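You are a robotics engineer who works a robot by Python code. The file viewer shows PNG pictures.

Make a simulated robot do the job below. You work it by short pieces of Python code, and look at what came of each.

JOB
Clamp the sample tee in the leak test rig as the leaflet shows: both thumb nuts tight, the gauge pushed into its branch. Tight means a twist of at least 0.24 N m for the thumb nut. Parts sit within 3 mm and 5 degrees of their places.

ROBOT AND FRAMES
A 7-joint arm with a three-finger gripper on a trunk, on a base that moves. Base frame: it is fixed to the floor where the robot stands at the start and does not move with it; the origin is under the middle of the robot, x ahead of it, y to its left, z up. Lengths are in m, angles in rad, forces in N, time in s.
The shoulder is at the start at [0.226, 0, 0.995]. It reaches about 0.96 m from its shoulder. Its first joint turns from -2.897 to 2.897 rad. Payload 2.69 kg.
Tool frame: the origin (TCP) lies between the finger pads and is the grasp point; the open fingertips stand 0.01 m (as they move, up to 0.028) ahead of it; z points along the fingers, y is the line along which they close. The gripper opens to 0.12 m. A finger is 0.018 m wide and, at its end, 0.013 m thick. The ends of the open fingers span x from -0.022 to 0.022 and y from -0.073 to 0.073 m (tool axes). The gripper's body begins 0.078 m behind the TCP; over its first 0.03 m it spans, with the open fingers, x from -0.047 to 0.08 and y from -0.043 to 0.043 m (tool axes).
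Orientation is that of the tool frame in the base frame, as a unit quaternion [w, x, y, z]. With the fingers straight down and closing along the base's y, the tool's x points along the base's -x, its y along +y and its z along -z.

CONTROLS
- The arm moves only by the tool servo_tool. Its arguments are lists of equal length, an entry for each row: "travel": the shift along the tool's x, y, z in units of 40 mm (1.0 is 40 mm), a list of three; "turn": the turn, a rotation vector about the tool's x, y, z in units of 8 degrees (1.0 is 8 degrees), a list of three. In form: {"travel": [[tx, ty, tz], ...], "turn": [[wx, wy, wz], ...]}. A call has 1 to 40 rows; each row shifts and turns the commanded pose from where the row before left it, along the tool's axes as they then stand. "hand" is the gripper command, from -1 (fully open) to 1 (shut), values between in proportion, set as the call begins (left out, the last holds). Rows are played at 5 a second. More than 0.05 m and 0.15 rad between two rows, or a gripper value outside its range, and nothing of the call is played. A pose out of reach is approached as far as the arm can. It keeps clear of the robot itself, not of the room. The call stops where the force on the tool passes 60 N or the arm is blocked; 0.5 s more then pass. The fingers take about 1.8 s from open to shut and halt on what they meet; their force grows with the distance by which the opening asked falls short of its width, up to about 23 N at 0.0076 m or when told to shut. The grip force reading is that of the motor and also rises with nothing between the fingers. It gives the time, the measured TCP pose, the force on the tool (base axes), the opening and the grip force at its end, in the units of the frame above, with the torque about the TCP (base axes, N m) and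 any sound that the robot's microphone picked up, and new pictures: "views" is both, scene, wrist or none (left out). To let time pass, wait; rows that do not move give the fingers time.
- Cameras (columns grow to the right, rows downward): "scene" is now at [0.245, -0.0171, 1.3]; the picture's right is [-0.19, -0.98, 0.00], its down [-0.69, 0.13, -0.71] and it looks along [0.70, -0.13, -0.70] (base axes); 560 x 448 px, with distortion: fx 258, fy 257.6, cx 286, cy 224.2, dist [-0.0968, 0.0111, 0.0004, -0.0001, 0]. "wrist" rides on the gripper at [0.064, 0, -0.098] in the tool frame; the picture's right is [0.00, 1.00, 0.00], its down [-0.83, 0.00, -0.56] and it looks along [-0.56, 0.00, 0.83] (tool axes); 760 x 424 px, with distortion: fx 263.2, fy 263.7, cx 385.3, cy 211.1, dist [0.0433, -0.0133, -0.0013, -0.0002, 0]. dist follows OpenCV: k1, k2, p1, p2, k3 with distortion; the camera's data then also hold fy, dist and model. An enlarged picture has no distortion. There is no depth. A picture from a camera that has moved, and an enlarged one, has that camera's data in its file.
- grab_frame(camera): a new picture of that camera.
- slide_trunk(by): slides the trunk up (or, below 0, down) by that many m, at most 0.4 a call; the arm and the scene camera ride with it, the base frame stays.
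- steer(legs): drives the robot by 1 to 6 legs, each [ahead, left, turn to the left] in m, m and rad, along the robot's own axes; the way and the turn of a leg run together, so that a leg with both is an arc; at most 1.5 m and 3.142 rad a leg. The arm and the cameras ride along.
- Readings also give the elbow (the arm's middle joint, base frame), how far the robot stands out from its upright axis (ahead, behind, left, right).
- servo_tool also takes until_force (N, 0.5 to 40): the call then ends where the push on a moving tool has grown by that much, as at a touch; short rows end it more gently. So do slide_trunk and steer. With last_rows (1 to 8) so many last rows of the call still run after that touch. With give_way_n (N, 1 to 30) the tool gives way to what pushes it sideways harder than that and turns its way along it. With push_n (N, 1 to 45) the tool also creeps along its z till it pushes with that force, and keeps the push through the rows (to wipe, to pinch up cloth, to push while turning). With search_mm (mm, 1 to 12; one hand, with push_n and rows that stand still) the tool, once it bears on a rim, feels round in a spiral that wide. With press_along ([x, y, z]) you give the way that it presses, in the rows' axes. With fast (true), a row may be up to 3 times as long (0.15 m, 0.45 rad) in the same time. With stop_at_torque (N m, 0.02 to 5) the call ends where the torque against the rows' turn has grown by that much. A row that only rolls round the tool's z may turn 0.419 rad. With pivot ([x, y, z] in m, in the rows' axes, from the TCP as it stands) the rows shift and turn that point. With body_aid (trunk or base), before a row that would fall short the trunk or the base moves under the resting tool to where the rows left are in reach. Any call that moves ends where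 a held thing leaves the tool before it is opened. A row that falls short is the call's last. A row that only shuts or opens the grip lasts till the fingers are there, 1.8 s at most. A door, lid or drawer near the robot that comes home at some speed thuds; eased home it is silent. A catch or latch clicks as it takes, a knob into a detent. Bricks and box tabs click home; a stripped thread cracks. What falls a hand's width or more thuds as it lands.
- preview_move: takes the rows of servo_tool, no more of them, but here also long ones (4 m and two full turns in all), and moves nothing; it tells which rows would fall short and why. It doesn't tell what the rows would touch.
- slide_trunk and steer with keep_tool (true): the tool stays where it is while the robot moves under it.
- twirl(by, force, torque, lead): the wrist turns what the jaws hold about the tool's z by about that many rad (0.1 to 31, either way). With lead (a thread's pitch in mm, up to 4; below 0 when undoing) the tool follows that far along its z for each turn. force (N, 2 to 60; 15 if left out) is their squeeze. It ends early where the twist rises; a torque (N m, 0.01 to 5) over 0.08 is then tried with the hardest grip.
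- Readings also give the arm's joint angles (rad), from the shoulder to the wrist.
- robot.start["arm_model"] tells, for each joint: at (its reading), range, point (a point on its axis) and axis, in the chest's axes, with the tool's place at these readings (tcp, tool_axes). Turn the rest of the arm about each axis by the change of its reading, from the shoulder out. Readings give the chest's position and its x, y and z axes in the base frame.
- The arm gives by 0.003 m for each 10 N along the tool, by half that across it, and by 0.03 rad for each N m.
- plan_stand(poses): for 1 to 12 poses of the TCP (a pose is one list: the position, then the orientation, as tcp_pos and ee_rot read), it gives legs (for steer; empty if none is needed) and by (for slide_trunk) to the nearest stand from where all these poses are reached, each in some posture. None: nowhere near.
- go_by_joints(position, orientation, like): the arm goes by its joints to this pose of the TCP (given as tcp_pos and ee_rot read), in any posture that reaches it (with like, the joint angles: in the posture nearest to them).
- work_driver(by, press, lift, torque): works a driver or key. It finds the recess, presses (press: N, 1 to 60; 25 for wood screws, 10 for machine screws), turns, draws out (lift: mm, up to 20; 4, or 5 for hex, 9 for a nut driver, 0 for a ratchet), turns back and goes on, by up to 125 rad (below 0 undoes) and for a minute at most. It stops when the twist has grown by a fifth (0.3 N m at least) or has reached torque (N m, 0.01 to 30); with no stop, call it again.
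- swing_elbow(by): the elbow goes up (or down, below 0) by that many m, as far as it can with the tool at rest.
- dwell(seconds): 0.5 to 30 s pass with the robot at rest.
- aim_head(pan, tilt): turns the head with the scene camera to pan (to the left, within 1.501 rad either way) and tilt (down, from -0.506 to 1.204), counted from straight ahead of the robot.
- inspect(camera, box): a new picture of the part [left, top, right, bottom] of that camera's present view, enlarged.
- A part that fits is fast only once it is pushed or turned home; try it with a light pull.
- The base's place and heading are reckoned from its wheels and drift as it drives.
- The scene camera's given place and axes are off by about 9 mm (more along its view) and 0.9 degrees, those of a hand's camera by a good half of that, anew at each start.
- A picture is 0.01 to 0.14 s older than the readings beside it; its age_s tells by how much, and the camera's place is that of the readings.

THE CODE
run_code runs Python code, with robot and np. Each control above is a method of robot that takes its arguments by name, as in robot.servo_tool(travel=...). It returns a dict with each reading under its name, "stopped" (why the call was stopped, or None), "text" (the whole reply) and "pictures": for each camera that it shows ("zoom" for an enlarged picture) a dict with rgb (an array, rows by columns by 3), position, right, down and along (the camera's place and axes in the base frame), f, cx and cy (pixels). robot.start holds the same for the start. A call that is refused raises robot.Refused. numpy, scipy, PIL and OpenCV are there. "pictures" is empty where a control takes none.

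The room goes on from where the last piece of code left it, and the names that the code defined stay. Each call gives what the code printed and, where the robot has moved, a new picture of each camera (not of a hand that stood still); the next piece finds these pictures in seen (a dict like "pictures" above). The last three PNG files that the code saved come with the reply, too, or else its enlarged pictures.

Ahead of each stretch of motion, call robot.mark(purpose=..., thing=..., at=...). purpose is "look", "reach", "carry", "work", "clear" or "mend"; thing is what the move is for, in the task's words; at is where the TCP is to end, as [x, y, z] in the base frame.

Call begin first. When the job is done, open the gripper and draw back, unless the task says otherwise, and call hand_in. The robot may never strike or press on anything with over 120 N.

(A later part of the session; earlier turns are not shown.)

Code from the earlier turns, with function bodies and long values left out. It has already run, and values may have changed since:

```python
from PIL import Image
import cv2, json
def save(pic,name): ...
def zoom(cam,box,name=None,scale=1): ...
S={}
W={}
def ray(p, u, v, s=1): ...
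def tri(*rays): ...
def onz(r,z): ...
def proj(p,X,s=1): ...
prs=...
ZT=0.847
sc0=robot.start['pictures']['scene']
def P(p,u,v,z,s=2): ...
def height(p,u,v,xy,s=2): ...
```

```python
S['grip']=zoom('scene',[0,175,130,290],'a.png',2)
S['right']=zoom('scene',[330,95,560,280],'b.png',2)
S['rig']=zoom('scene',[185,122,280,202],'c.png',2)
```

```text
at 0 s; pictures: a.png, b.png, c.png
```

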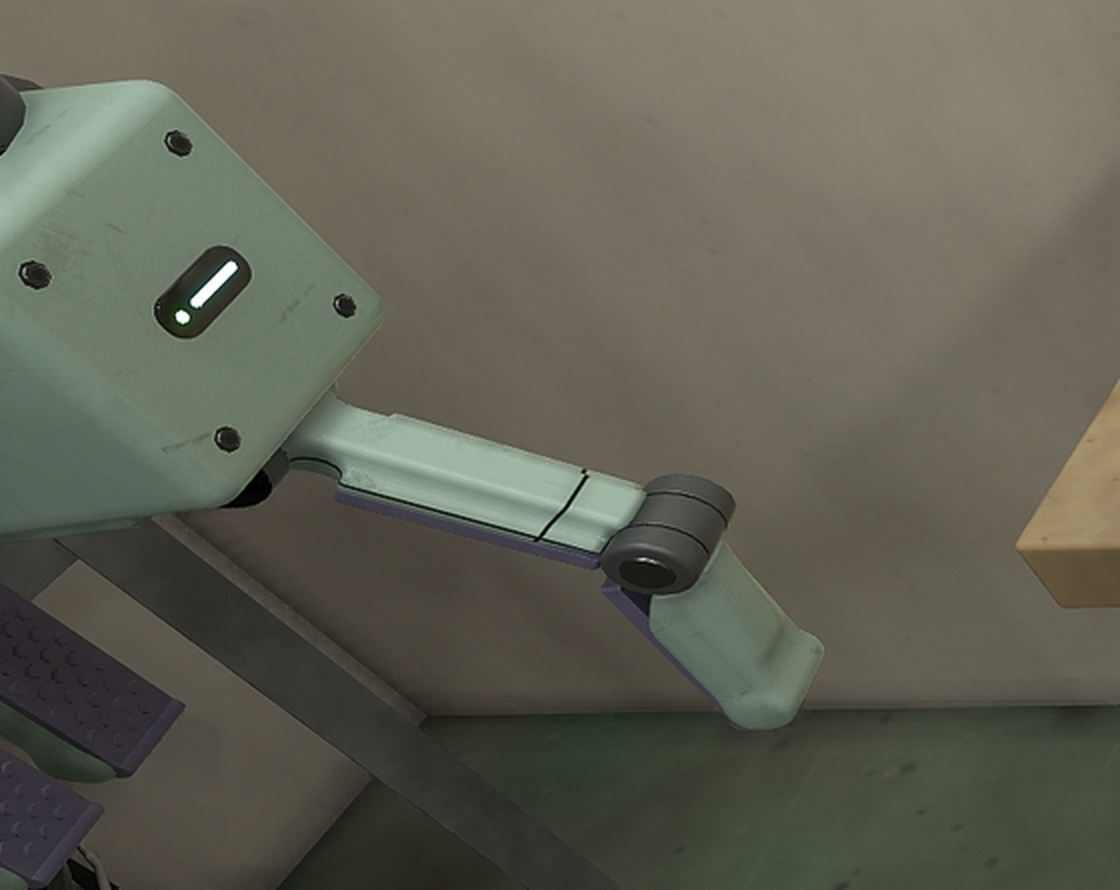

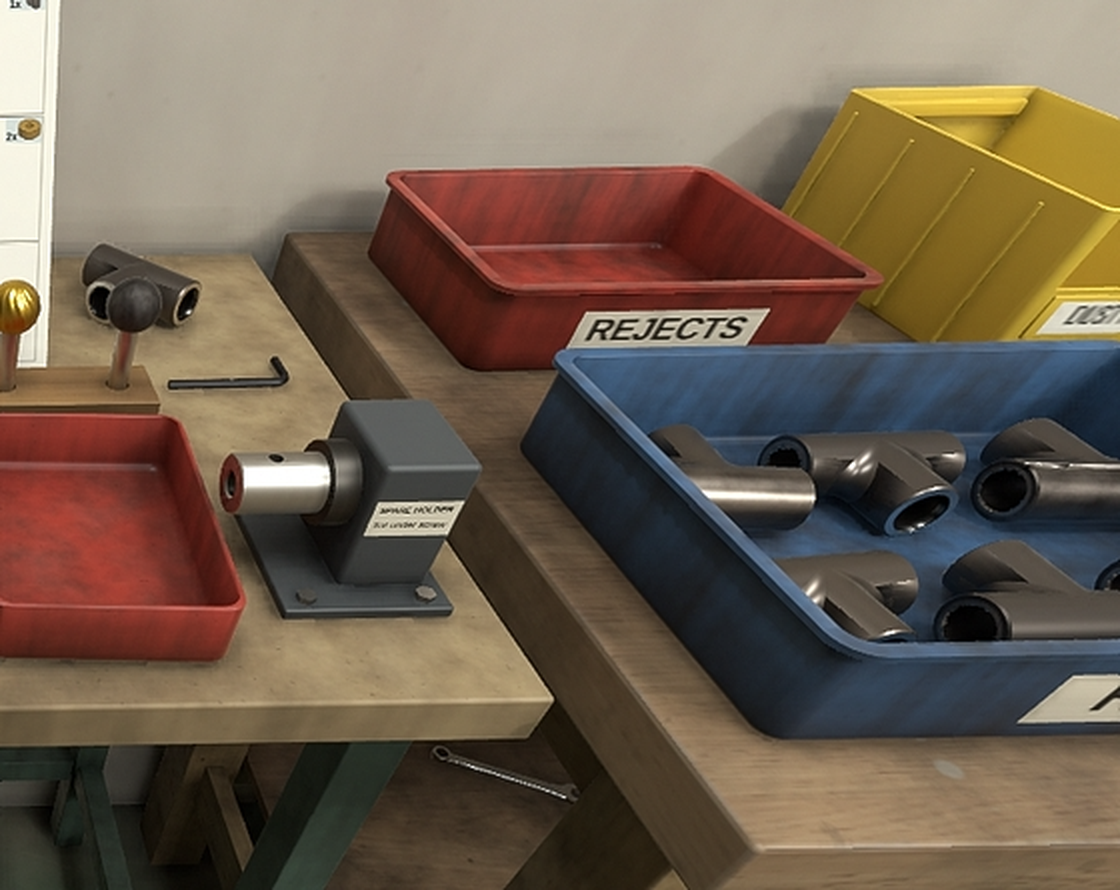

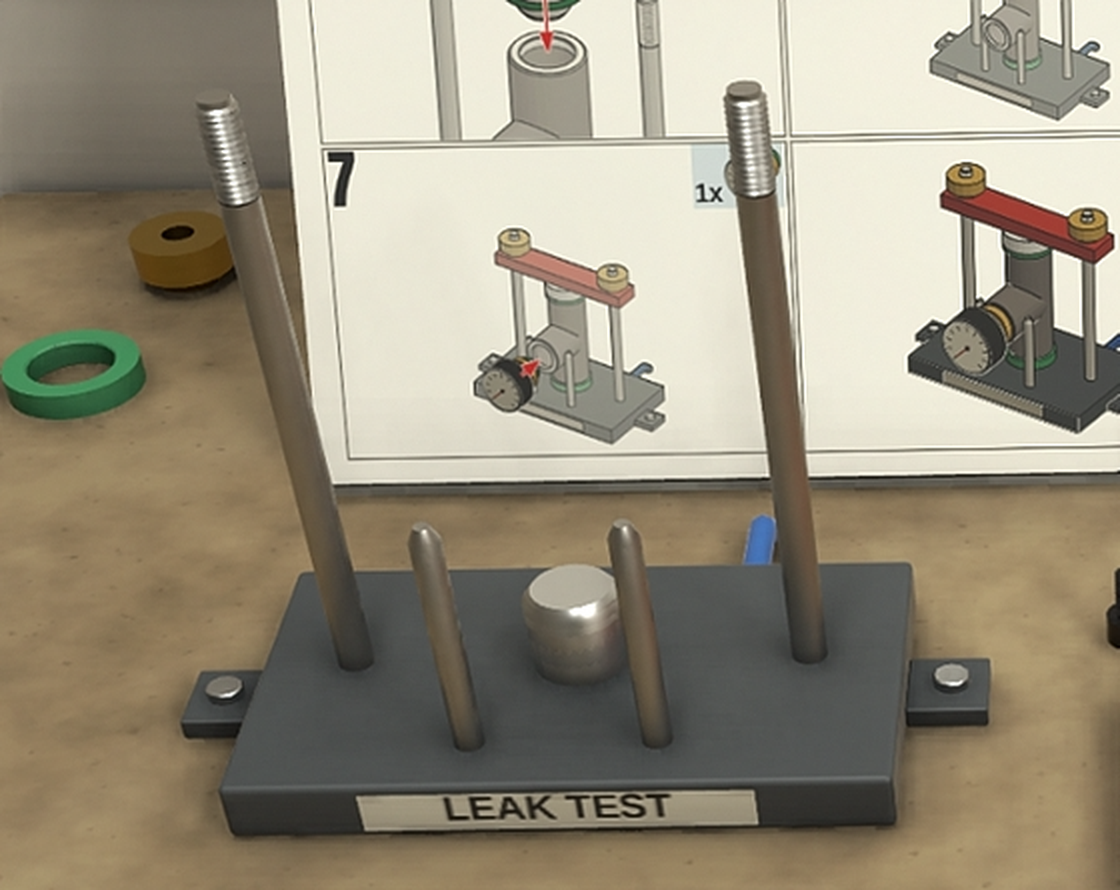

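```python
import time
from scipy.spatial.transform import Rotation as Ro, Slerp
from scipy.optimize import least_squares
AM=robot.start['arm_model']
q0=np.array(AM['at']); QR=np.array(AM['range']); JP=np.array(AM['point']); JA=np.array(AM['axis']); JA/=np.linalg.norm(JA,axis=1)[:,None]
def fk(q,chest):
    R=np.eye(3);t=np.zeros(3);pts=[]
    for i in range(7):
        pts.append(R@JP[i]+t+chest)
        Ri=Ro.from_rotvec(JA[i]*(q[i]-q0[i])).as_matrix()
        t=R@(JP[i]-Ri@JP[i])+t; R=R@Ri
    return R@np.array(AM['tcp'])+t+chest, R@Ro.from_matrix(np.array(AM['tool_axes']).T).as_matrix(), np.array(pts)
def ik(p,R,chest,qi):
    def f(q):
        a,B,_=fk(q,chest)
        return np.r_[(a-p)*10,Ro.from_matrix(B@R.T).as_rotvec()*3,(q-qi)*0.01]
    s=least_squares(f,np.clip(qi,QR[:,0]+1e-3,QR[:,1]-1e-3),bounds=(QR[:,0],QR[:,1]))
    return s.x,np.linalg.norm(s.fun[:6])
def q2R(q): return Ro.from_quat([q[1],q[2],q[3],q[0]]).as_matrix()
def R2q(R):
    q=Ro.from_matrix(R).as_quat(); return [float(q[3]),float(q[0]),float(q[1]),float(q[2])]
def Rz(a): return Ro.from_rotvec([0,0,a]).as_matrix()
def Ry(a): return Ro.from_rotvec([0,a,0]).as_matrix()
def Rx(a): return Ro.from_rotvec([a,0,0]).as_matrix()
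RD=np.diag([-1.,1,-1]); D=np.deg2rad
def down(yaw): return Rz(yaw)@RD
YT=D(-9.1); U=np.array([np.cos(YT),np.sin(YT),0]); V=np.array([-np.sin(YT),np.cos(YT),0]); Z=np.array([0,0,1.])
def uv(p): return np.array([p@U,p@V,p[2]])
print('wall',uv(P(S['all'],10,755,0)),uv(P(S['all'],300,750,0)),uv(P(S['all'],1000,741,0)),uv(P(W['b'],1400,331,0)),uv(P(W['b'],500,191,0)))
print('table back',uv(P(S['ring'],250,275,ZT)),uv(P(S['tee'],875,298,ZT)))
print('bench leg',uv(P(sc0,395,373,0,1)),'table legs',uv(P(sc0,215,356,0,1)),uv(P(sc0,362,353,0,1)),'cart',P(sc0,78,307,0,1))
for z in (.87,.89,.91): print(z,'bench',uv(P(S['right'],287,234,z)),uv(P(S['right'],752,850,z)),'tray',uv(P(S['right'],470,367,z)),uv(P(S['right'],370,255,z)),'blue',uv(P(S['right'],523,450,z)))
print('holder',uv(P(S['right'],280,615,ZT)),uv(P(S['right'],453,613,ZT)),uv(P(S['right'],340,582,ZT+.008)),uv(height(S['right'],378,475,P(S['right'],340,582,ZT+.008))))
chest=np.array([0.127+0.25,0.0,1.03])
qc=q0.copy()
r_=np.array([-.86,-.5,0]); r_/=np.linalg.norm(r_)
def frame(z,x):
    z=np.array(z,float);z/=np.linalg.norm(z);x=np.array(x,float);x=x-z*(x@z);x/=np.linalg.norm(x);return np.stack([x,np.cross(z,x),z],1)
be=D(40)
tests={'ring':([1.093,.17,.875],down(YT)),'nutL':([1.158,.139,.875],down(YT)),'rig':([.888,.017,.89],down(YT)),'righigh':([.888,.017,1.07],down(YT)),
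'tee':([1.0,-.476,.88],frame(-r_*np.cos(be)-Z*np.sin(be),Z)),'teerig':([.888,.027,.97],frame(-Z*np.cos(be)-V*np.sin(be),V)),
'tee2':([1.0,-.476,.88],frame(-r_*np.cos(be)-Z*np.sin(be),-Z)),'teerig2':([.888,.027,.97],frame(-Z*np.cos(be)-V*np.sin(be),-V)),
'plug':([.704,.056,.89],down(YT)),'plughigh':([.74,.056,1.05],down(YT)),'bar':([.784,-.131,.875],down(YT)),'barrig':([.888,.017,1.06],down(YT+D(90))),'barrig2':([.888,.017,1.06],down(YT-D(90)))}
for k,(p,R) in tests.items():
    q,e=ik(np.array(p),R,chest,q0); print(k,q,round(e,4),uv(fk(q,chest)[2][3]))
print(robot.plan_stand(poses=[list(tests[k][0])+R2q(tests[k][1]) for k in ('ring','nutL','rig','righigh','tee','teerig','plug','bar','barrig')])['text'])
```

```text
wall [1.1767 1.1377 0.    ] [1.1731 0.7796 0.    ] [ 1.1599 -0.0947  0.    ] [1.2091 0.9449 0.    ] [1.1871 0.1599 0.    ]
table back [1.1868 0.4004 0.847 ] [ 1.1912 -0.4174  0.847 ]
bench leg [ 0.5522 -0.4974  0.    ] table legs [0.6625 0.352  0.    ] [ 0.6542 -0.3607  0.    ] cart [1.0958 1.0351 0.    ]
0.87 bench [ 1.1838 -0.4431  0.87  ] [ 0.5115 -0.4326  0.87  ] tray [ 0.9469 -0.5034  0.87  ] [ 1.1387 -0.5032  0.87  ] blue [ 0.8373 -0.4888  0.87  ]
0.89 bench [ 1.1402 -0.4214  0.89  ] [ 0.4991 -0.4115  0.89  ] tray [ 0.9142 -0.479   0.89  ] [ 1.0971 -0.4787  0.89  ] blue [ 0.8097 -0.4651  0.89  ]
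0.91 bench [ 1.0965 -0.3998  0.91  ] [ 0.4867 -0.3903  0.91  ] tray [ 0.8815 -0.4546  0.91  ] [ 1.0555 -0.4543  0.91  ] blue [ 0.7822 -0.4413  0.91  ]
holder [ 0.7015 -0.277   0.847 ] [ 0.6999 -0.385   0.847 ] [ 0.7217 -0.3196  0.855 ] [ 0.7252 -0.3147  0.9356]
ring [-0.8448  1.7068  1.5508  1.1411 -1.6863 -1.6453 -0.1431] 0.0001 [0.6923 0.3573 1.0796]
nutL [-0.5588  1.6939  1.5714  0.71   -1.6517 -1.6635  0.004 ] 0.0003 [0.7634 0.2838 1.0742]
rig [-1.1229  1.8433  1.4616  2.0903 -1.8608 -1.5283 -0.8172] 0.0001 [0.6031 0.3968 1.1306]
righigh [-1.1635  2.1642  1.237   1.8297 -2.2325 -1.6905 -0.6513] 0.0 [0.5751 0.3503 1.2409]
tee [ 0.565   1.7544  1.9449  0.9309 -1.1416 -1.7375  1.1825] 0.0003 [ 0.7854 -0.0955  1.0831]
teerig [-1.2224  1.3921  1.1072  1.8694 -2.153  -1.6951  0.9367] 0.0 [0.5692 0.4202 0.9816]
tee2 [ 0.5376  1.6578  1.7407  0.931  -0.9302 -1.824  -1.9066] 0.0002 [ 0.7919 -0.0897  1.0554]
teerig2 [-1.3637  2.0646  1.6179  1.8694 -2.7424 -1.2458 -1.6787] 0.0001 [0.5215 0.3911 1.1992]
plug [-1.5491  1.6889  1.2124  2.5656 -1.9665 -1.6702 -0.8987] 0.1585 [0.455  0.4327 1.0847]
plughigh [-1.6835  2.1329  0.9238  2.2603 -2.399  -1.6253 -0.6348] 0.0 [0.4194 0.3655 1.2399]
bar [-0.8303  1.9595  1.468   2.3479 -1.9216 -1.3714 -1.3434] 0.0001 [0.6826 0.3334 1.1698]
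barrig [-1.1697  2.1642  1.2548  1.8506 -2.2284 -1.6641 -2.222 ] 0.0001 [0.5736 0.3512 1.2404]
barrig2 [-1.0541  1.9147  1.1026  1.8506 -2.0544 -1.8915  0.7707] 0.0 [0.6173 0.3769 1.1664]
legs: None
by: None
at 0 s; pictures: scene, wrist
```

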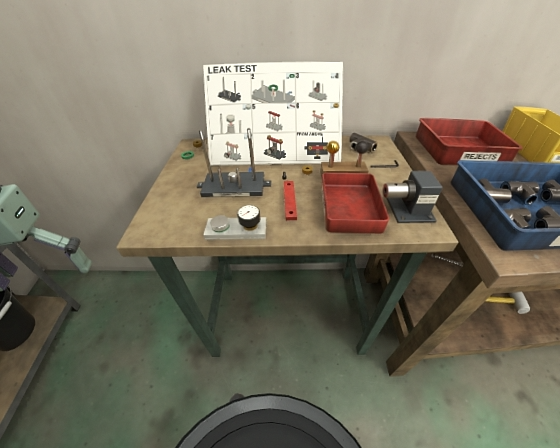

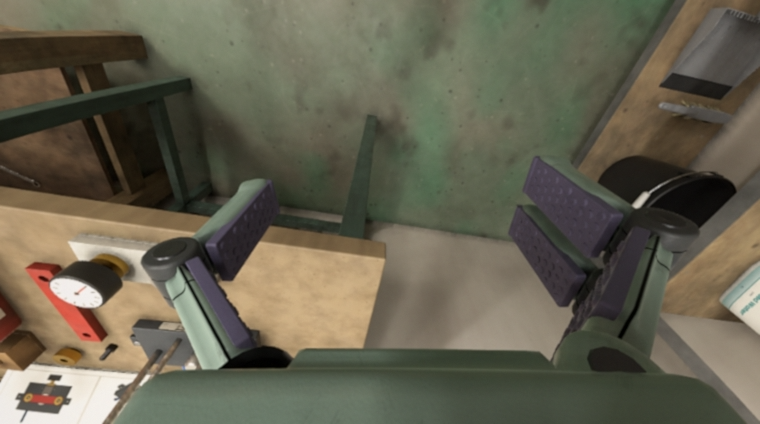

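```python
tests['studL']=([.898,.078,1.05],down(YT)); tests['studR']=([.879,-.044,1.05],down(YT)); tests['nutR']=([.909,-.211,.875],down(YT))
tests['plugt']=([.704,.056,.89],Rz(YT)@Ry(D(12))@RD)
for g in (('ring','rig','righigh','tee','teerig','plug','bar','barrig'),('ring','rig','righigh','tee2','teerig2','plugt','bar','barrig','nutL','studL','studR'),('nutL','nutR','studL','studR'),('ring','rig','righigh','tee','teerig'),('ring',),('nutL',),('tee',),('plug','ring')):
    print(g,robot.plan_stand(poses=[list(tests[k][0])+R2q(tests[k][1]) for k in g])['text'].replace('\n',' '))
for dx in (0.2,0.22,0.24):
    chest=np.array([0.127+dx,0.0,1.0]); print(dx)
    for k in ('ring','nutL','tee','plug','plugt','righigh'):
        p,R=tests[k]; q,e=ik(np.array(p),R,chest,q0); print('  ',k,q,round(e,4))
```

```text
('ring', 'rig', 'righigh', 'tee', 'teerig', 'plug', 'bar', 'barrig') legs: [[0.3, -0.15, 0.0]] by: 0.0
('ring', 'rig', 'righigh', 'tee2', 'teerig2', 'plugt', 'bar', 'barrig', 'nutL', 'studL', 'studR') legs: [[0.3, -0.075, 0.0]] by: 0.0
('nutL', 'nutR', 'studL', 'studR') legs: [[0.375, 0.075, 0.0]] by: 0.0
('ring', 'rig', 'righigh', 'tee', 'teerig') legs: [[0.375, -0.075, 0.0]] by: 0.0
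('ring',) legs: [[0.3, 0.15, 0.0]] by: 0.0
('nutL',) legs: [[0.375, 0.075, 0.0]] by: 0.0
('tee',) legs: [[0.225, -0.15, 0.0]] by: 0.0
('plug', 'ring') legs: [[0.3, 0.225, 0.0]] by: 0.0
0.2
   ring [-0.6283  1.7359  1.5553  0.7468 -1.6722 -1.7021  0.0324] 0.0002
   nutL [-0.2867  1.728   1.6461  0.1961 -1.6708 -1.664   0.2487] 0.227
   tee [ 0.6328  1.7473  1.9634  0.6582 -1.1346 -1.6575  1.3765] 0.0005
   plug [-1.5514  1.9589  1.2463  2.4536 -2.0611 -1.4657 -0.7813] 0.0001
   plugt [-1.4196  2.0121  1.3596  2.3263 -2.1768 -1.5684 -0.7472] 0.0
   righigh [-1.009   2.1642  1.2951  1.5957 -2.1867 -1.7841 -0.5806] 0.0
0.22
   ring [-0.7217  1.7407  1.5448  0.9157 -1.6904 -1.6944 -0.0447] 0.0002
   nutL [-0.293   1.7266  1.6022  0.1978 -1.6309 -1.7023  0.2523] 0.0739
   tee [ 0.597   1.7701  1.9489  0.7822 -1.1417 -1.7025  1.3056] 0.0004
   plug [-1.6076  1.962   1.2084  2.5077 -2.0864 -1.4575 -0.7838] 0.0001
   plugt [-1.4738  2.0264  1.329   2.3843 -2.1995 -1.5503 -0.751 ] 0.0
   righigh [-1.0621  2.1642  1.2511  1.6652 -2.2069 -1.7789 -0.6114] 0.0
0.24
   ring [-0.7995  1.7456  1.5357  1.0527 -1.7061 -1.6872 -0.1053] 0.0001
   nutL [-0.4666  1.7313  1.5689  0.5297 -1.6507 -1.71    0.0901] 0.0005
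   tee [ 0.5733  1.7879  1.9363  0.8817 -1.1518 -1.742   1.2444] 0.0003
   plug [-1.6656  1.9609  1.1663  2.5602 -2.1137 -1.4526 -0.7836] 0.0001
   plugt [-1.5302  2.038   1.2941  2.4408 -2.2228 -1.5346 -0.7527] 0.0
   righigh [-1.1143  2.1642  1.2074  1.7313 -2.2289 -1.7737 -0.6398] 0.0
at 0 s; pictures: scene, wrist
```

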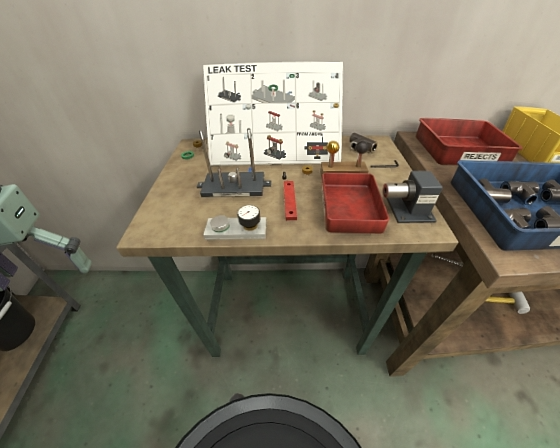

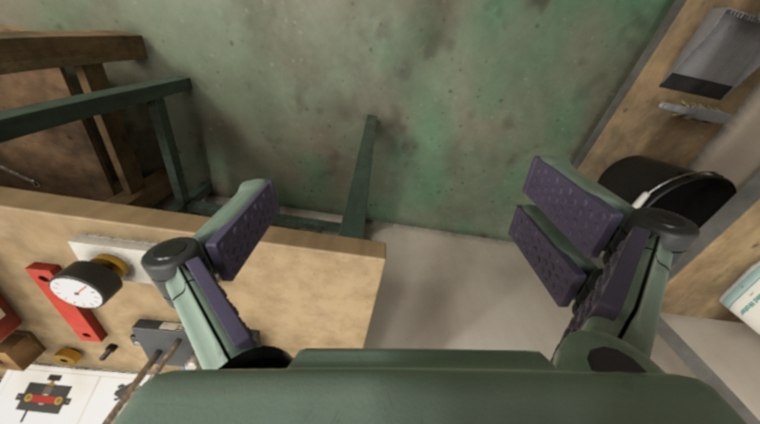

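```python
def rows_from(poses,p,R):
    T=[];Wv=[]
    for (p2,R2) in poses:
        p2=np.array(p2,float)
        T.append((R.T@(p2-p)/0.04).tolist()); Wv.append((Ro.from_matrix(R.T@R2).as_rotvec()/D(8)).tolist())
        p,R=p2,R2
    return T,Wv
ST=dict(robot.start)
def cur(): return np.array(ST['tcp_pos'],float),q2R(ST['ee_rot'])
def preview(poses,off=np.zeros(3)):
    T,Wv=rows_from([(np.array(p)+off,R) for p,R in poses],*cur())
    return robot.preview_move(travel=T,turn=Wv)['text']
off=np.array([-0.245,0,0])
def up(k,h): return (np.array(tests[k][0])+Z*h,tests[k][1])
print(preview([up('ring',.1),tests['ring'],up('ring',.2),tests['righigh'],tests['rig'],tests['righigh'],up('tee',.2),tests['tee'],up('tee',.2),up('teerig',.1),tests['teerig']],off))
print(preview([up('plugt',.1),tests['plugt'],up('plugt',.15),tests['righigh'],up('bar',.1),tests['bar'],tests['barrig2'],tests['barrig'],up('nutL',.2),tests['nutL']],off))
print(preview([up('plug',.1),tests['plug']],off))
```

```text
would fall short: row 7, 8 (row 7: joint 2, 6 at its end (1 is at the shoulder); short by 0.384 m and 1.92 rad; another posture of the arm reaches the last pose; with body_aid the robot looks for a place from which the rows are in reach)
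would fall short: row 9, 10 (row 9: joint 6 at its end (1 is at the shoulder); short by 0.05 m and 0.262 rad; another posture of the arm reaches the last pose; with body_aid the robot looks for a place from which the rows are in reach)
every row is in reach
at 0 s; pictures: scene, wrist
```

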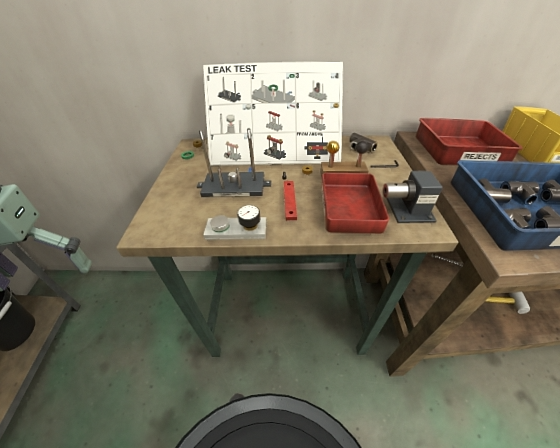

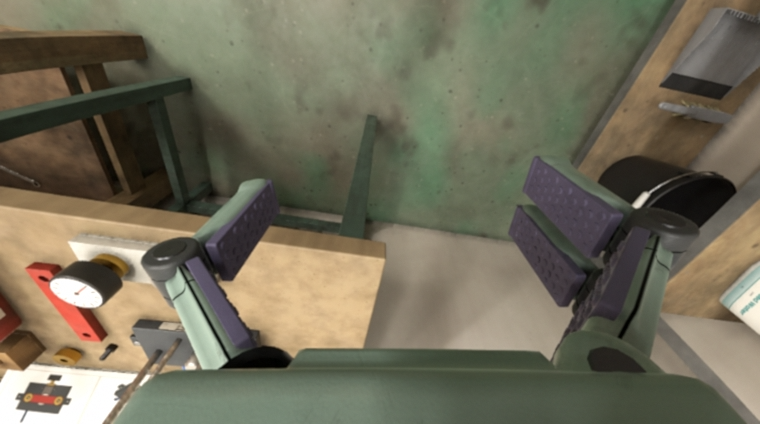

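```python
def mosaic(cam,box,F,tile):
    l,t,r,b=box; tw,th=tile
    nx=int(np.ceil((r-l)/(tw*0.92))); ny=int(np.ceil((b-t)/(th*0.92)))
    xs=np.linspace(l,max(l,r-tw),nx); ys=np.linspace(t,max(t,b-th),ny)
    tiles=[robot.inspect(camera=cam,box=[int(x),int(y),int(x)+tw,int(y)+th])['pictures']['zoom'] for y in ys for x in xs]
    ext=np.array([[(0-p['cx'])/p['f'],(0-p['cy'])/p['f'],(p['rgb'].shape[1]-1-p['cx'])/p['f'],(p['rgb'].shape[0]-1-p['cy'])/p['f']] for p in tiles])
    x0,y0=ext[:,:2].min(0);x1,y1=ext[:,2:].max(0)
    Wd,H=int((x1-x0)*F)+1,int((y1-y0)*F)+1; cx,cy=-x0*F,-y0*F
    acc=np.zeros((H,Wd,3),np.float32);ws=np.zeros((H,Wd),np.float32)
    for p in tiles:
        s=F/p['f']; M=np.array([[s,0,cx-s*p['cx']],[0,s,cy-s*p['cy']]])
        h,w=p['rgb'].shape[:2]
        wt=np.outer(np.minimum(np.minimum(np.arange(h),np.arange(h)[::-1]),25),np.minimum(np.minimum(np.arange(w),np.arange(w)[::-1]),25)).astype(np.float32)
        im=cv2.warpAffine(np.asarray(p['rgb'],np.float32),M,(Wd,H),flags=cv2.INTER_CUBIC,borderMode=cv2.BORDER_REPLICATE); w2=cv2.warpAffine(wt,M,(Wd,H))
        acc+=im*w2[...,None];ws+=w2
    out={k:tiles[0][k] for k in('position','right','down','along')}
    out.update(rgb=np.clip(acc/np.maximum(ws,1e-6)[...,None],0,255).astype(np.uint8),f=F,cx=cx,cy=cy,cam=cam,st={k:v for k,v in ST.items() if k not in('pictures','text','arm_model')})
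    return out
M={}
t0=time.time()
M['s0']=mosaic('scene',[110,55,470,260],1500,(95,76))
M['w0']=mosaic('wrist',[0,0,760,424],1000,(190,106))
print(time.time()-t0,M['s0']['rgb'].shape,M['w0']['rgb'].shape,M['w0']['position'],M['w0']['right'])
save(M['s0'],'a.png');save(M['w0'],'b.png')
off=np.array([-0.245,0,-0.04])
Rt=tests['tee'][1]
print(preview([tests['righigh'],([.87,-.2,1.06],down(D(-80))),([.93,-.5,1.0],Rt),tests['tee'],([.93,-.5,1.0],Rt),([.85,-.2,1.07],down(D(-120))),up('teerig',.12),tests['teerig']],off))
```

```text
33.54080820083618 (1319, 2333, 3) (1581, 2840, 3) [0.4594 0.3097 1.0975] [-0.003   1.     -0.0004]
every row is in reach
at 0 s; pictures: scene, wrist
```

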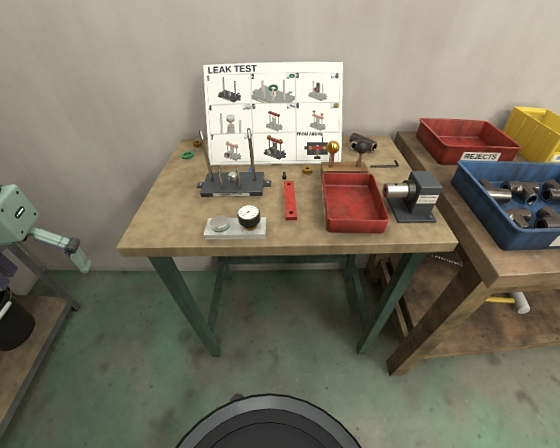

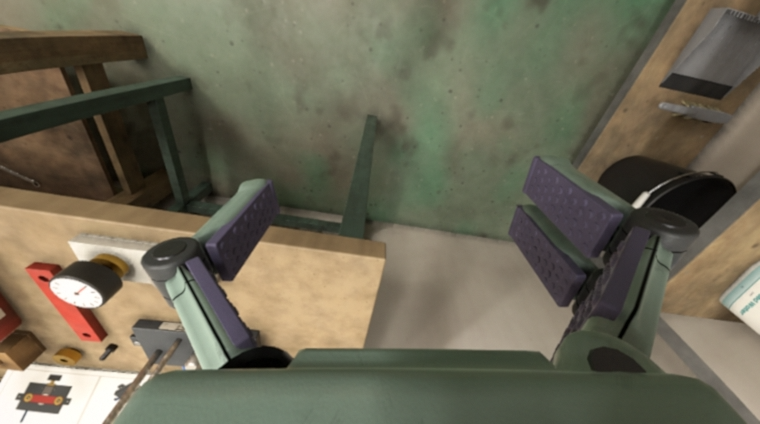

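```python
def upd(r,show=True):
    global ST
    ST=dict(r)
    if show: print(r['text'])
    return r
robot.mark(purpose='reach',thing='green seal ring',at=[0.77,0.31,1.035])
upd(robot.slide_trunk(by=0.035),False)
upd(robot.steer(legs=[[0.245,0,0]]))
```

```text
t: 3.1
tcp_pos: [0.769, 0.3095, 1.0354]
ee_rot: [0.0, 0.002, 1.0, -0.001]
ft_force: [-0.5, -0.6, -0.1]
ft_torque: [-0.02, 0.01, -0.01]
finger_gap: 0.12
gripper_force: 0.1
joint angles: [-1.812, 1.922, 1.185, 1.834, -2.023, -1.826, -0.152]
elbow: [0.4232, 0.33, 1.1639]
trunk travel left (down, up): [-0.606, 0.007]
robot x, y, heading: [0.2486, -0.003, -0.002]
stands out: [0.571, 0.306, 0.403, 0.306]
chest position: [0.3698, -0.0011, 1.0279]
chest axes: [[1.0, -0.0029, -0.0003], [0.0029, 1.0, 0.0], [0.0003, 0.0, 1.0]]
head pan, tilt: [-0.19, 0.78]
at 3 s; pictures: scene, wrist
```

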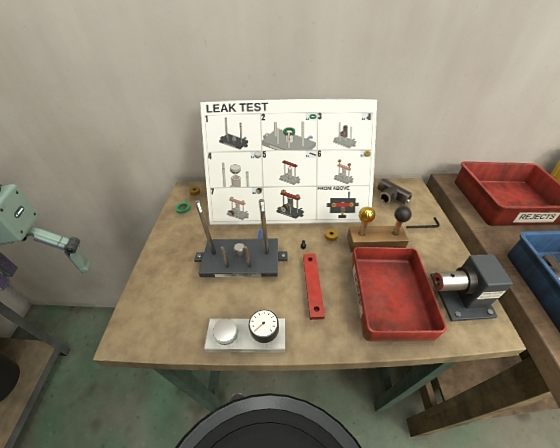

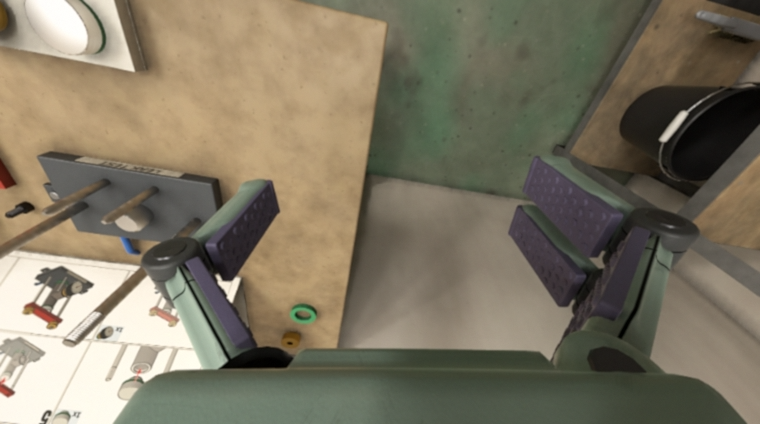

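```python
M['s1']=mosaic('scene',[90,95,520,375],1500,(95,76))
M['w1']=mosaic('wrist',[0,0,400,424],1300,(152,85))
for k in('s1','w1'): print({a:M[k][a] for a in('position','right','down','along','cx','cy')},M[k]['rgb'].shape)
print({a:seen['wrist'][a] for a in('position','right','down','along')})
def crop(p,X,half,name,out=900,marks=None):
    # crop round world point or pixel
    c=proj(p,X)[0] if len(X)==3 else X
    hx,hy=(half,half) if np.isscalar(half) else half
    l,t=int(c[0]-hx),int(c[1]-hy)
    s=out/(2*hx)
    im=Image.fromarray(p['rgb']).crop((l,t,l+2*hx,t+2*hy)).resize((int(round(2*hx*s)),int(round(2*hy*s))),Image.BICUBIC)
    im.save(name); print(name,'origin',l,t,'scale',s)
    q=dict(p); q.update(rgb=np.array(im),f=p['f']*s,cx=(p['cx']-l+0.5)*s-0.5,cy=(p['cy']-t+0.5)*s-0.5); return q
Image.fromarray(M['s1']['rgb']).resize((M['s1']['rgb'].shape[1]//2,M['s1']['rgb'].shape[0]//2),Image.LANCZOS).save('a.png')
save(M['w1'],'b.png')
```

```text
{'position': array([ 0.4903, -0.0181,  1.3342]), 'right': array([-0.1912, -0.9815,  0.0001]), 'down': array([-0.6908,  0.1345, -0.7104]), 'along': array([ 0.6973, -0.1359, -0.7038]), 'cx': np.float64(1257.0736282632483), 'cy': np.float64(861.1042029345934)} (1866, 2803, 3)
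{'position': array([0.7046, 0.3087, 1.1321]), 'right': array([-0.0013,  1.    ,  0.0005]), 'down': array([0.8325, 0.0009, 0.5539]), 'along': array([ 0.5539,  0.0011, -0.8325]), 'cx': np.float64(1872.9391787588763), 'cy': np.float64(1016.8345645847327)} (2052, 1950, 3)
{'position': array([0.7046, 0.3087, 1.1321]), 'right': array([-0.0013,  1.    ,  0.0005]), 'down': array([0.8325, 0.0009, 0.5539]), 'along': array([ 0.5539,  0.0011, -0.8325])}
at 3 s; pictures: a.png
```

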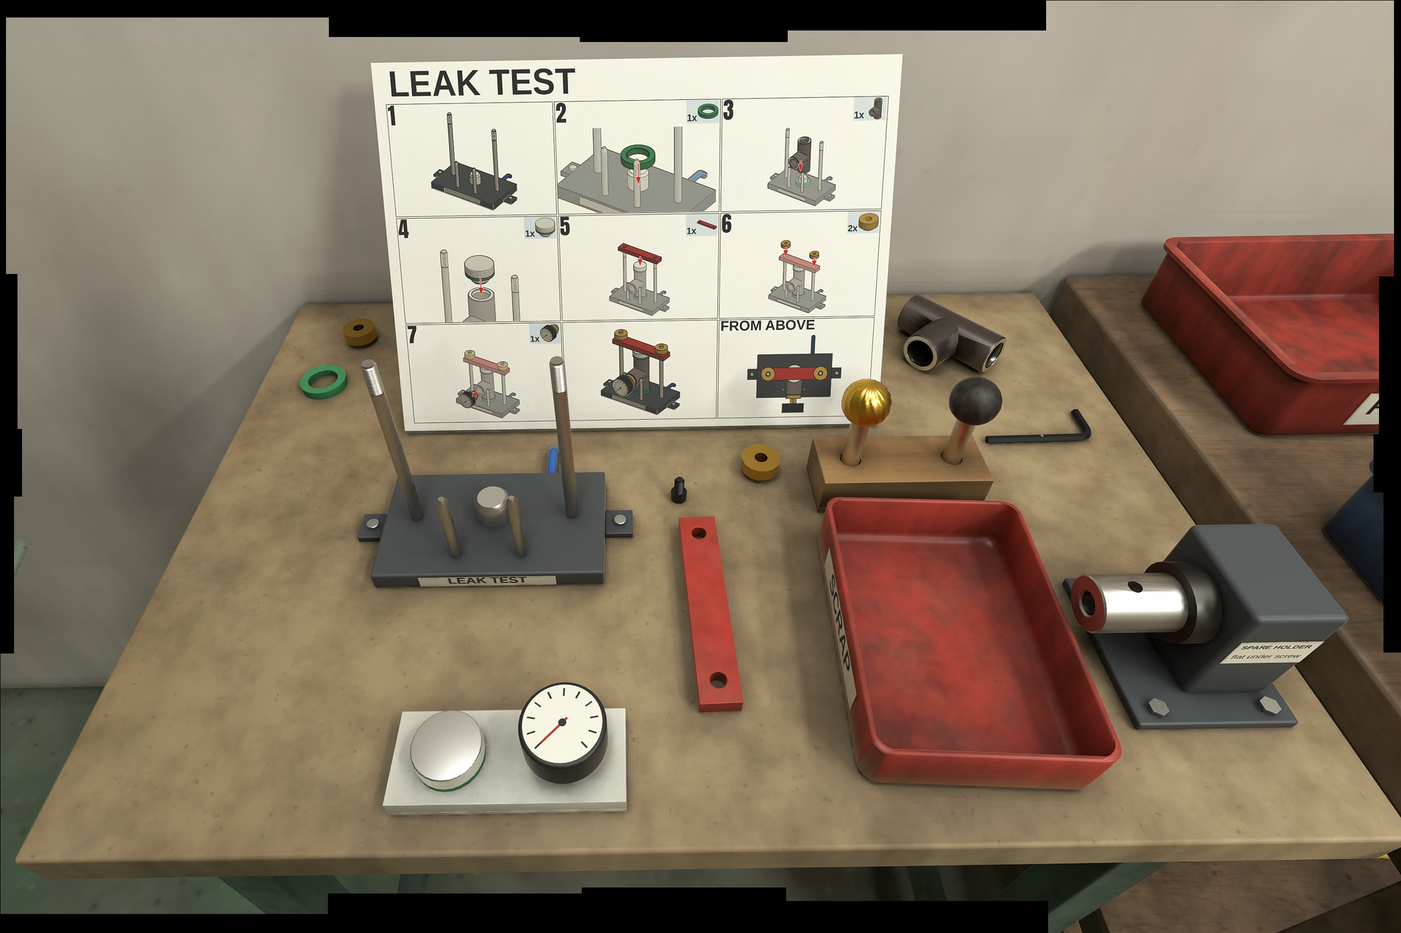

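View /workdir/runs/start0/b.png

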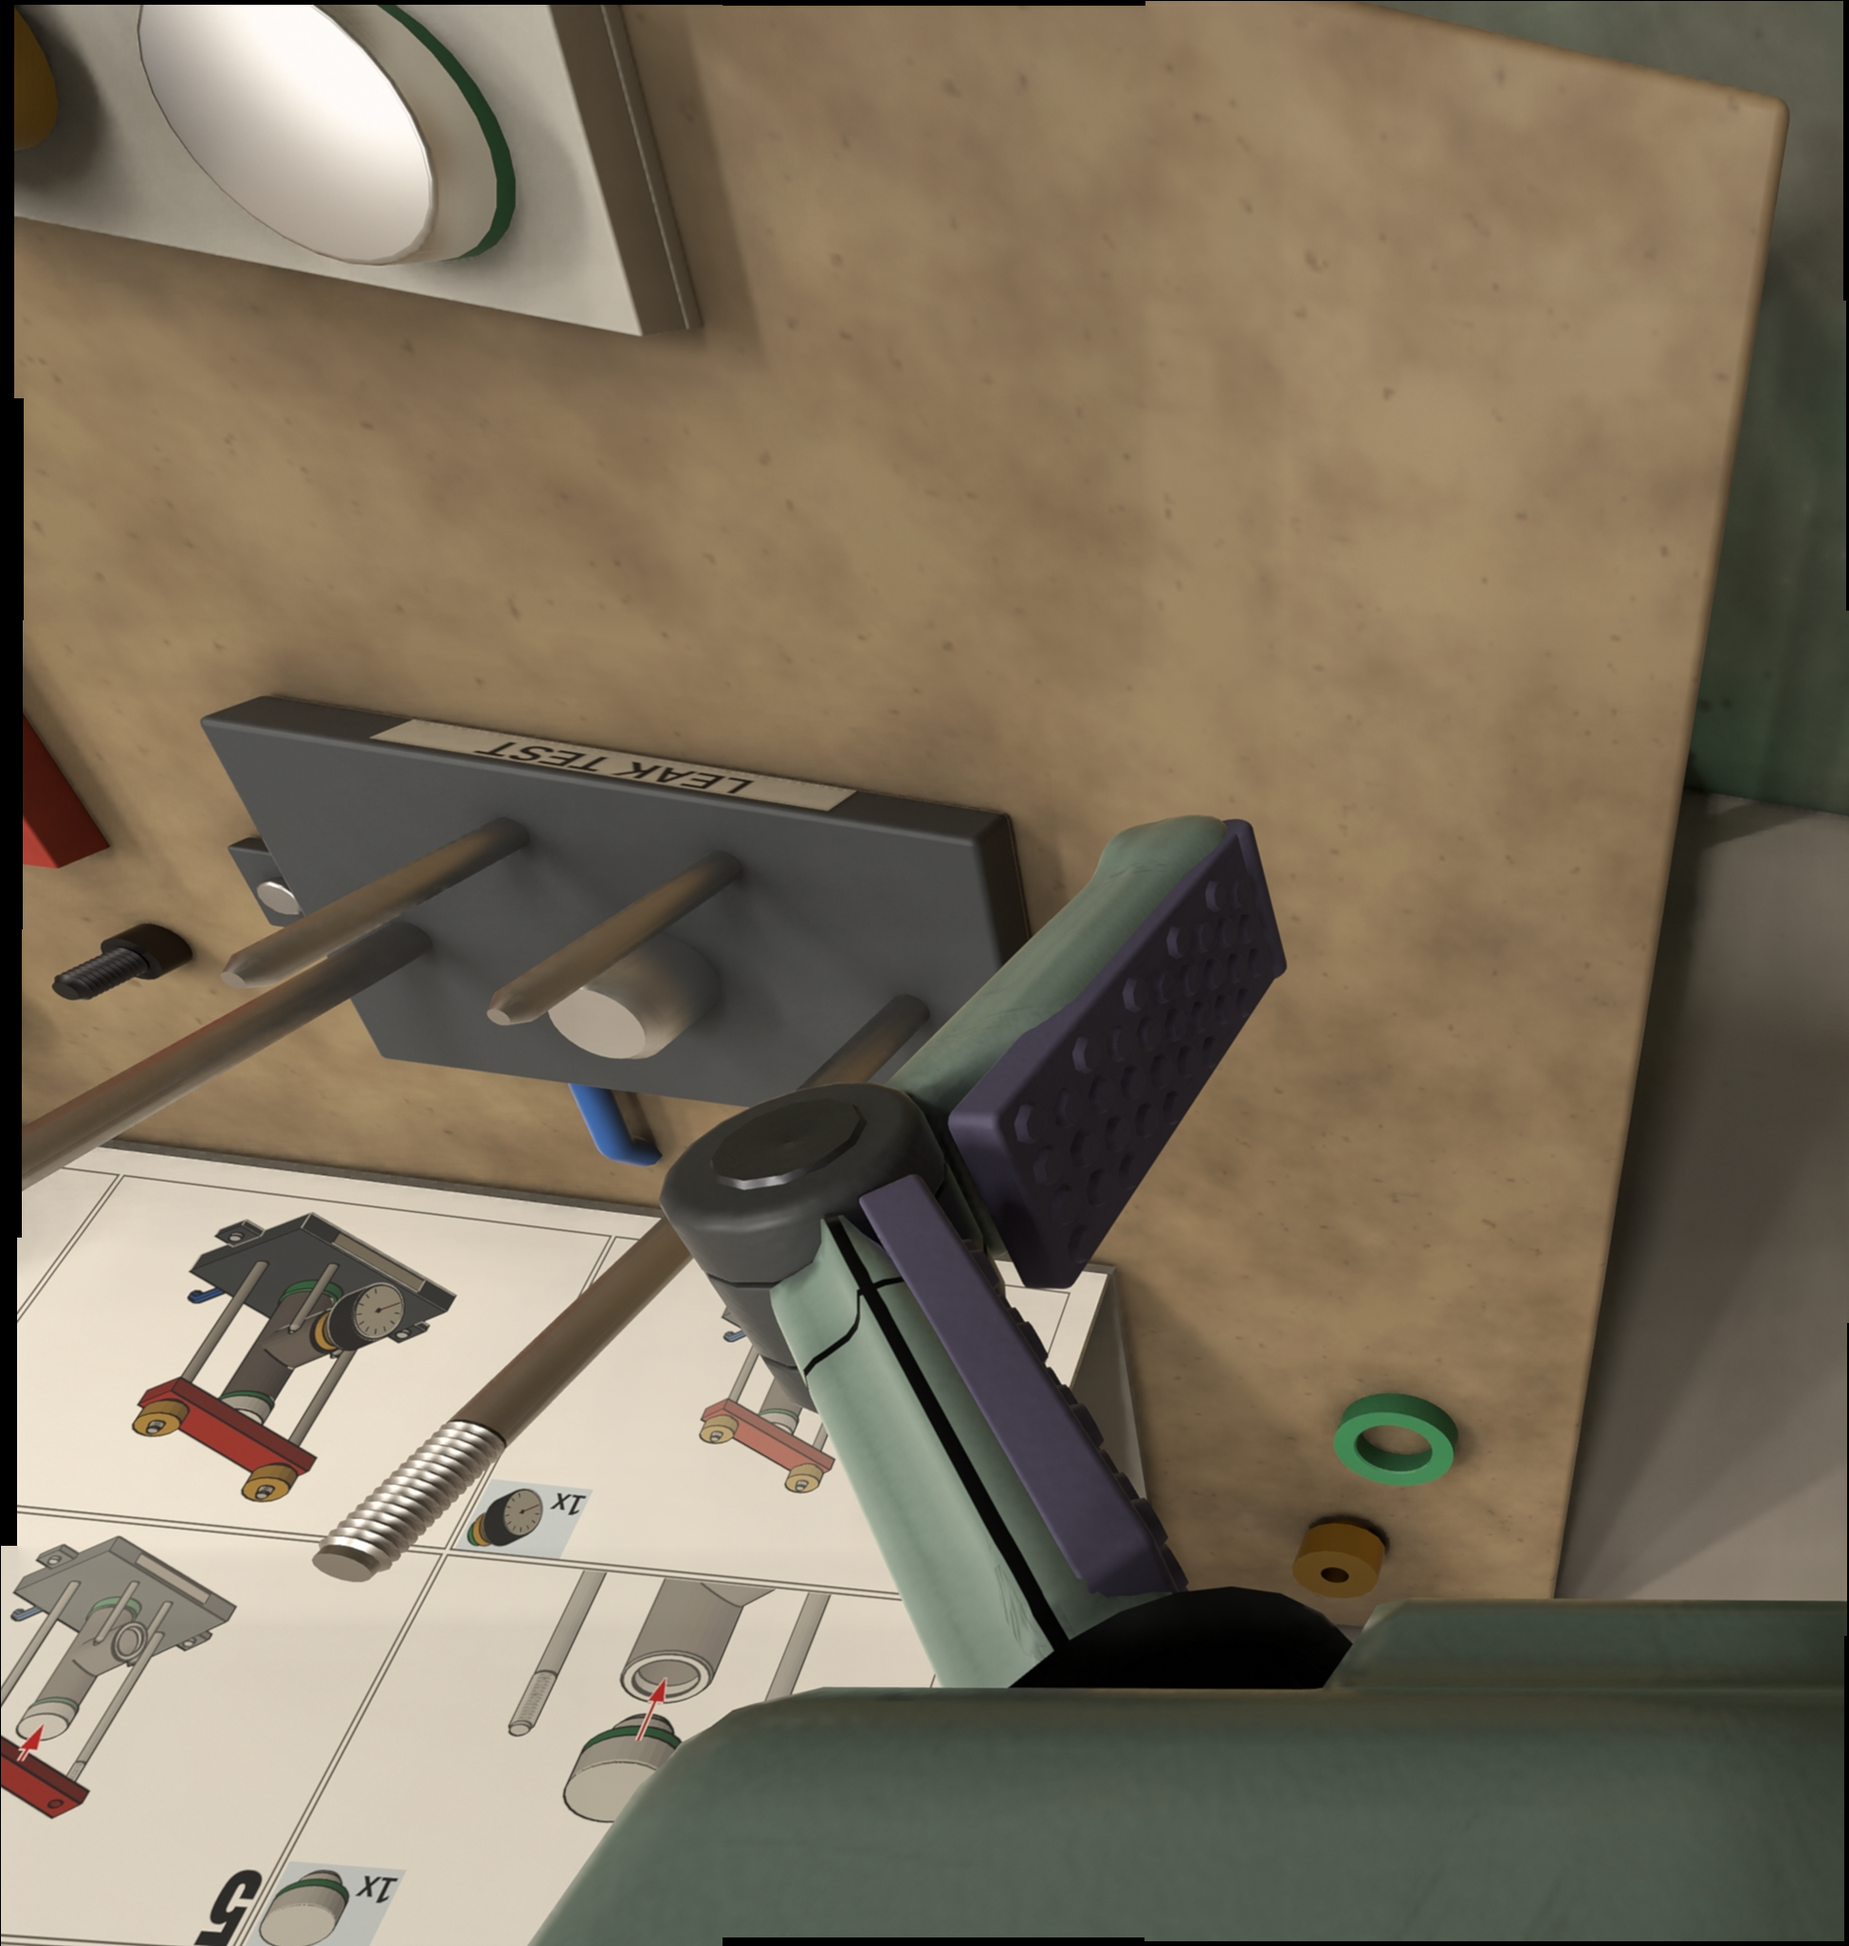

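```python
s1=M['s1']
for n,a,b in (('TL',(371,63),(203.3,65)),('TR',(902,54),(343,62)),('BL',(405,432),(212,166))):
    x,e=tri(ray(s1,*a,0.5),ray(sc0,*b)); print(n,x,uv(x),e)
def camR(p): return Ro.from_matrix(np.stack([p['right'],p['down'],p['along']],1)).as_matrix()
def setpose(p,t,R):
    q=dict(p); q.update(position=np.array(t),right=R[:,0],down=R[:,1],along=R[:,2]); return q
def Kof(p): return np.array([[p['f'],0,p['cx']],[0,p.get('fy',p['f']),p['cy']],[0,0,1]])
def planeH(p,pl):
    o,a,b,res,sz=pl
    R=camR(p); return Kof(p)@R.T@np.stack([a*res,b*res,o-p['position']],1)
def rectify(p,pl):
    H=planeH(p,pl)
    S2=np.array([[.5,0,-.25],[0,.5,-.25],[0,0,1]])
    im=cv2.warpPerspective(p['rgb'],H@S2,(pl[4][0]*2,pl[4][1]*2),flags=cv2.INTER_LINEAR|cv2.WARP_INVERSE_MAP)
    im=cv2.resize(im,pl[4],interpolation=cv2.INTER_AREA)
    yy,xx=np.mgrid[:pl[4][1],:pl[4][0]]
    im[(H[2,0]*xx+H[2,1]*yy+H[2,2])<0.01]=0
    return im,H
PT=(0.63*U+0.42*V+ZT*Z,-V,U,0.0005,(1700,1140))
o=0.988*U+0.255*V+ZT*Z; b=0.11*U+0.275*Z; b/=np.linalg.norm(b)
PL=(o,-V,b,0.0004,(1100,760))
ims=[rectify(M[k],PT)[0][::-1] for k in('s0','s1','w0','w1')]
Image.fromarray(np.vstack([np.hstack(ims[:2]),np.hstack(ims[2:])])).resize((1400,940)).save('a.png')
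ims=[rectify(M[k],PL)[0][::-1] for k in('s0','s1','w0','w1')]
Image.fromarray(np.vstack([np.hstack(ims[:2]),np.hstack(ims[2:])])).resize((1100,760)).save('b.png')
```

```text
TL [1.167  0.0662 1.1158] [1.1419 0.2499 1.1158] [0.001373865006266219, 0.0013738650062661264]
TR [ 1.0697 -0.3512  1.1266] [ 1.1118 -0.1776  1.1266] [0.0013418712294163805, 0.0013418712294161745]
BL [1.0104 0.0875 0.8462] [0.9838 0.2462 0.8462] [0.002711327369066505, 0.00271132736906654]
at 3 s; pictures: a.png, b.png
```

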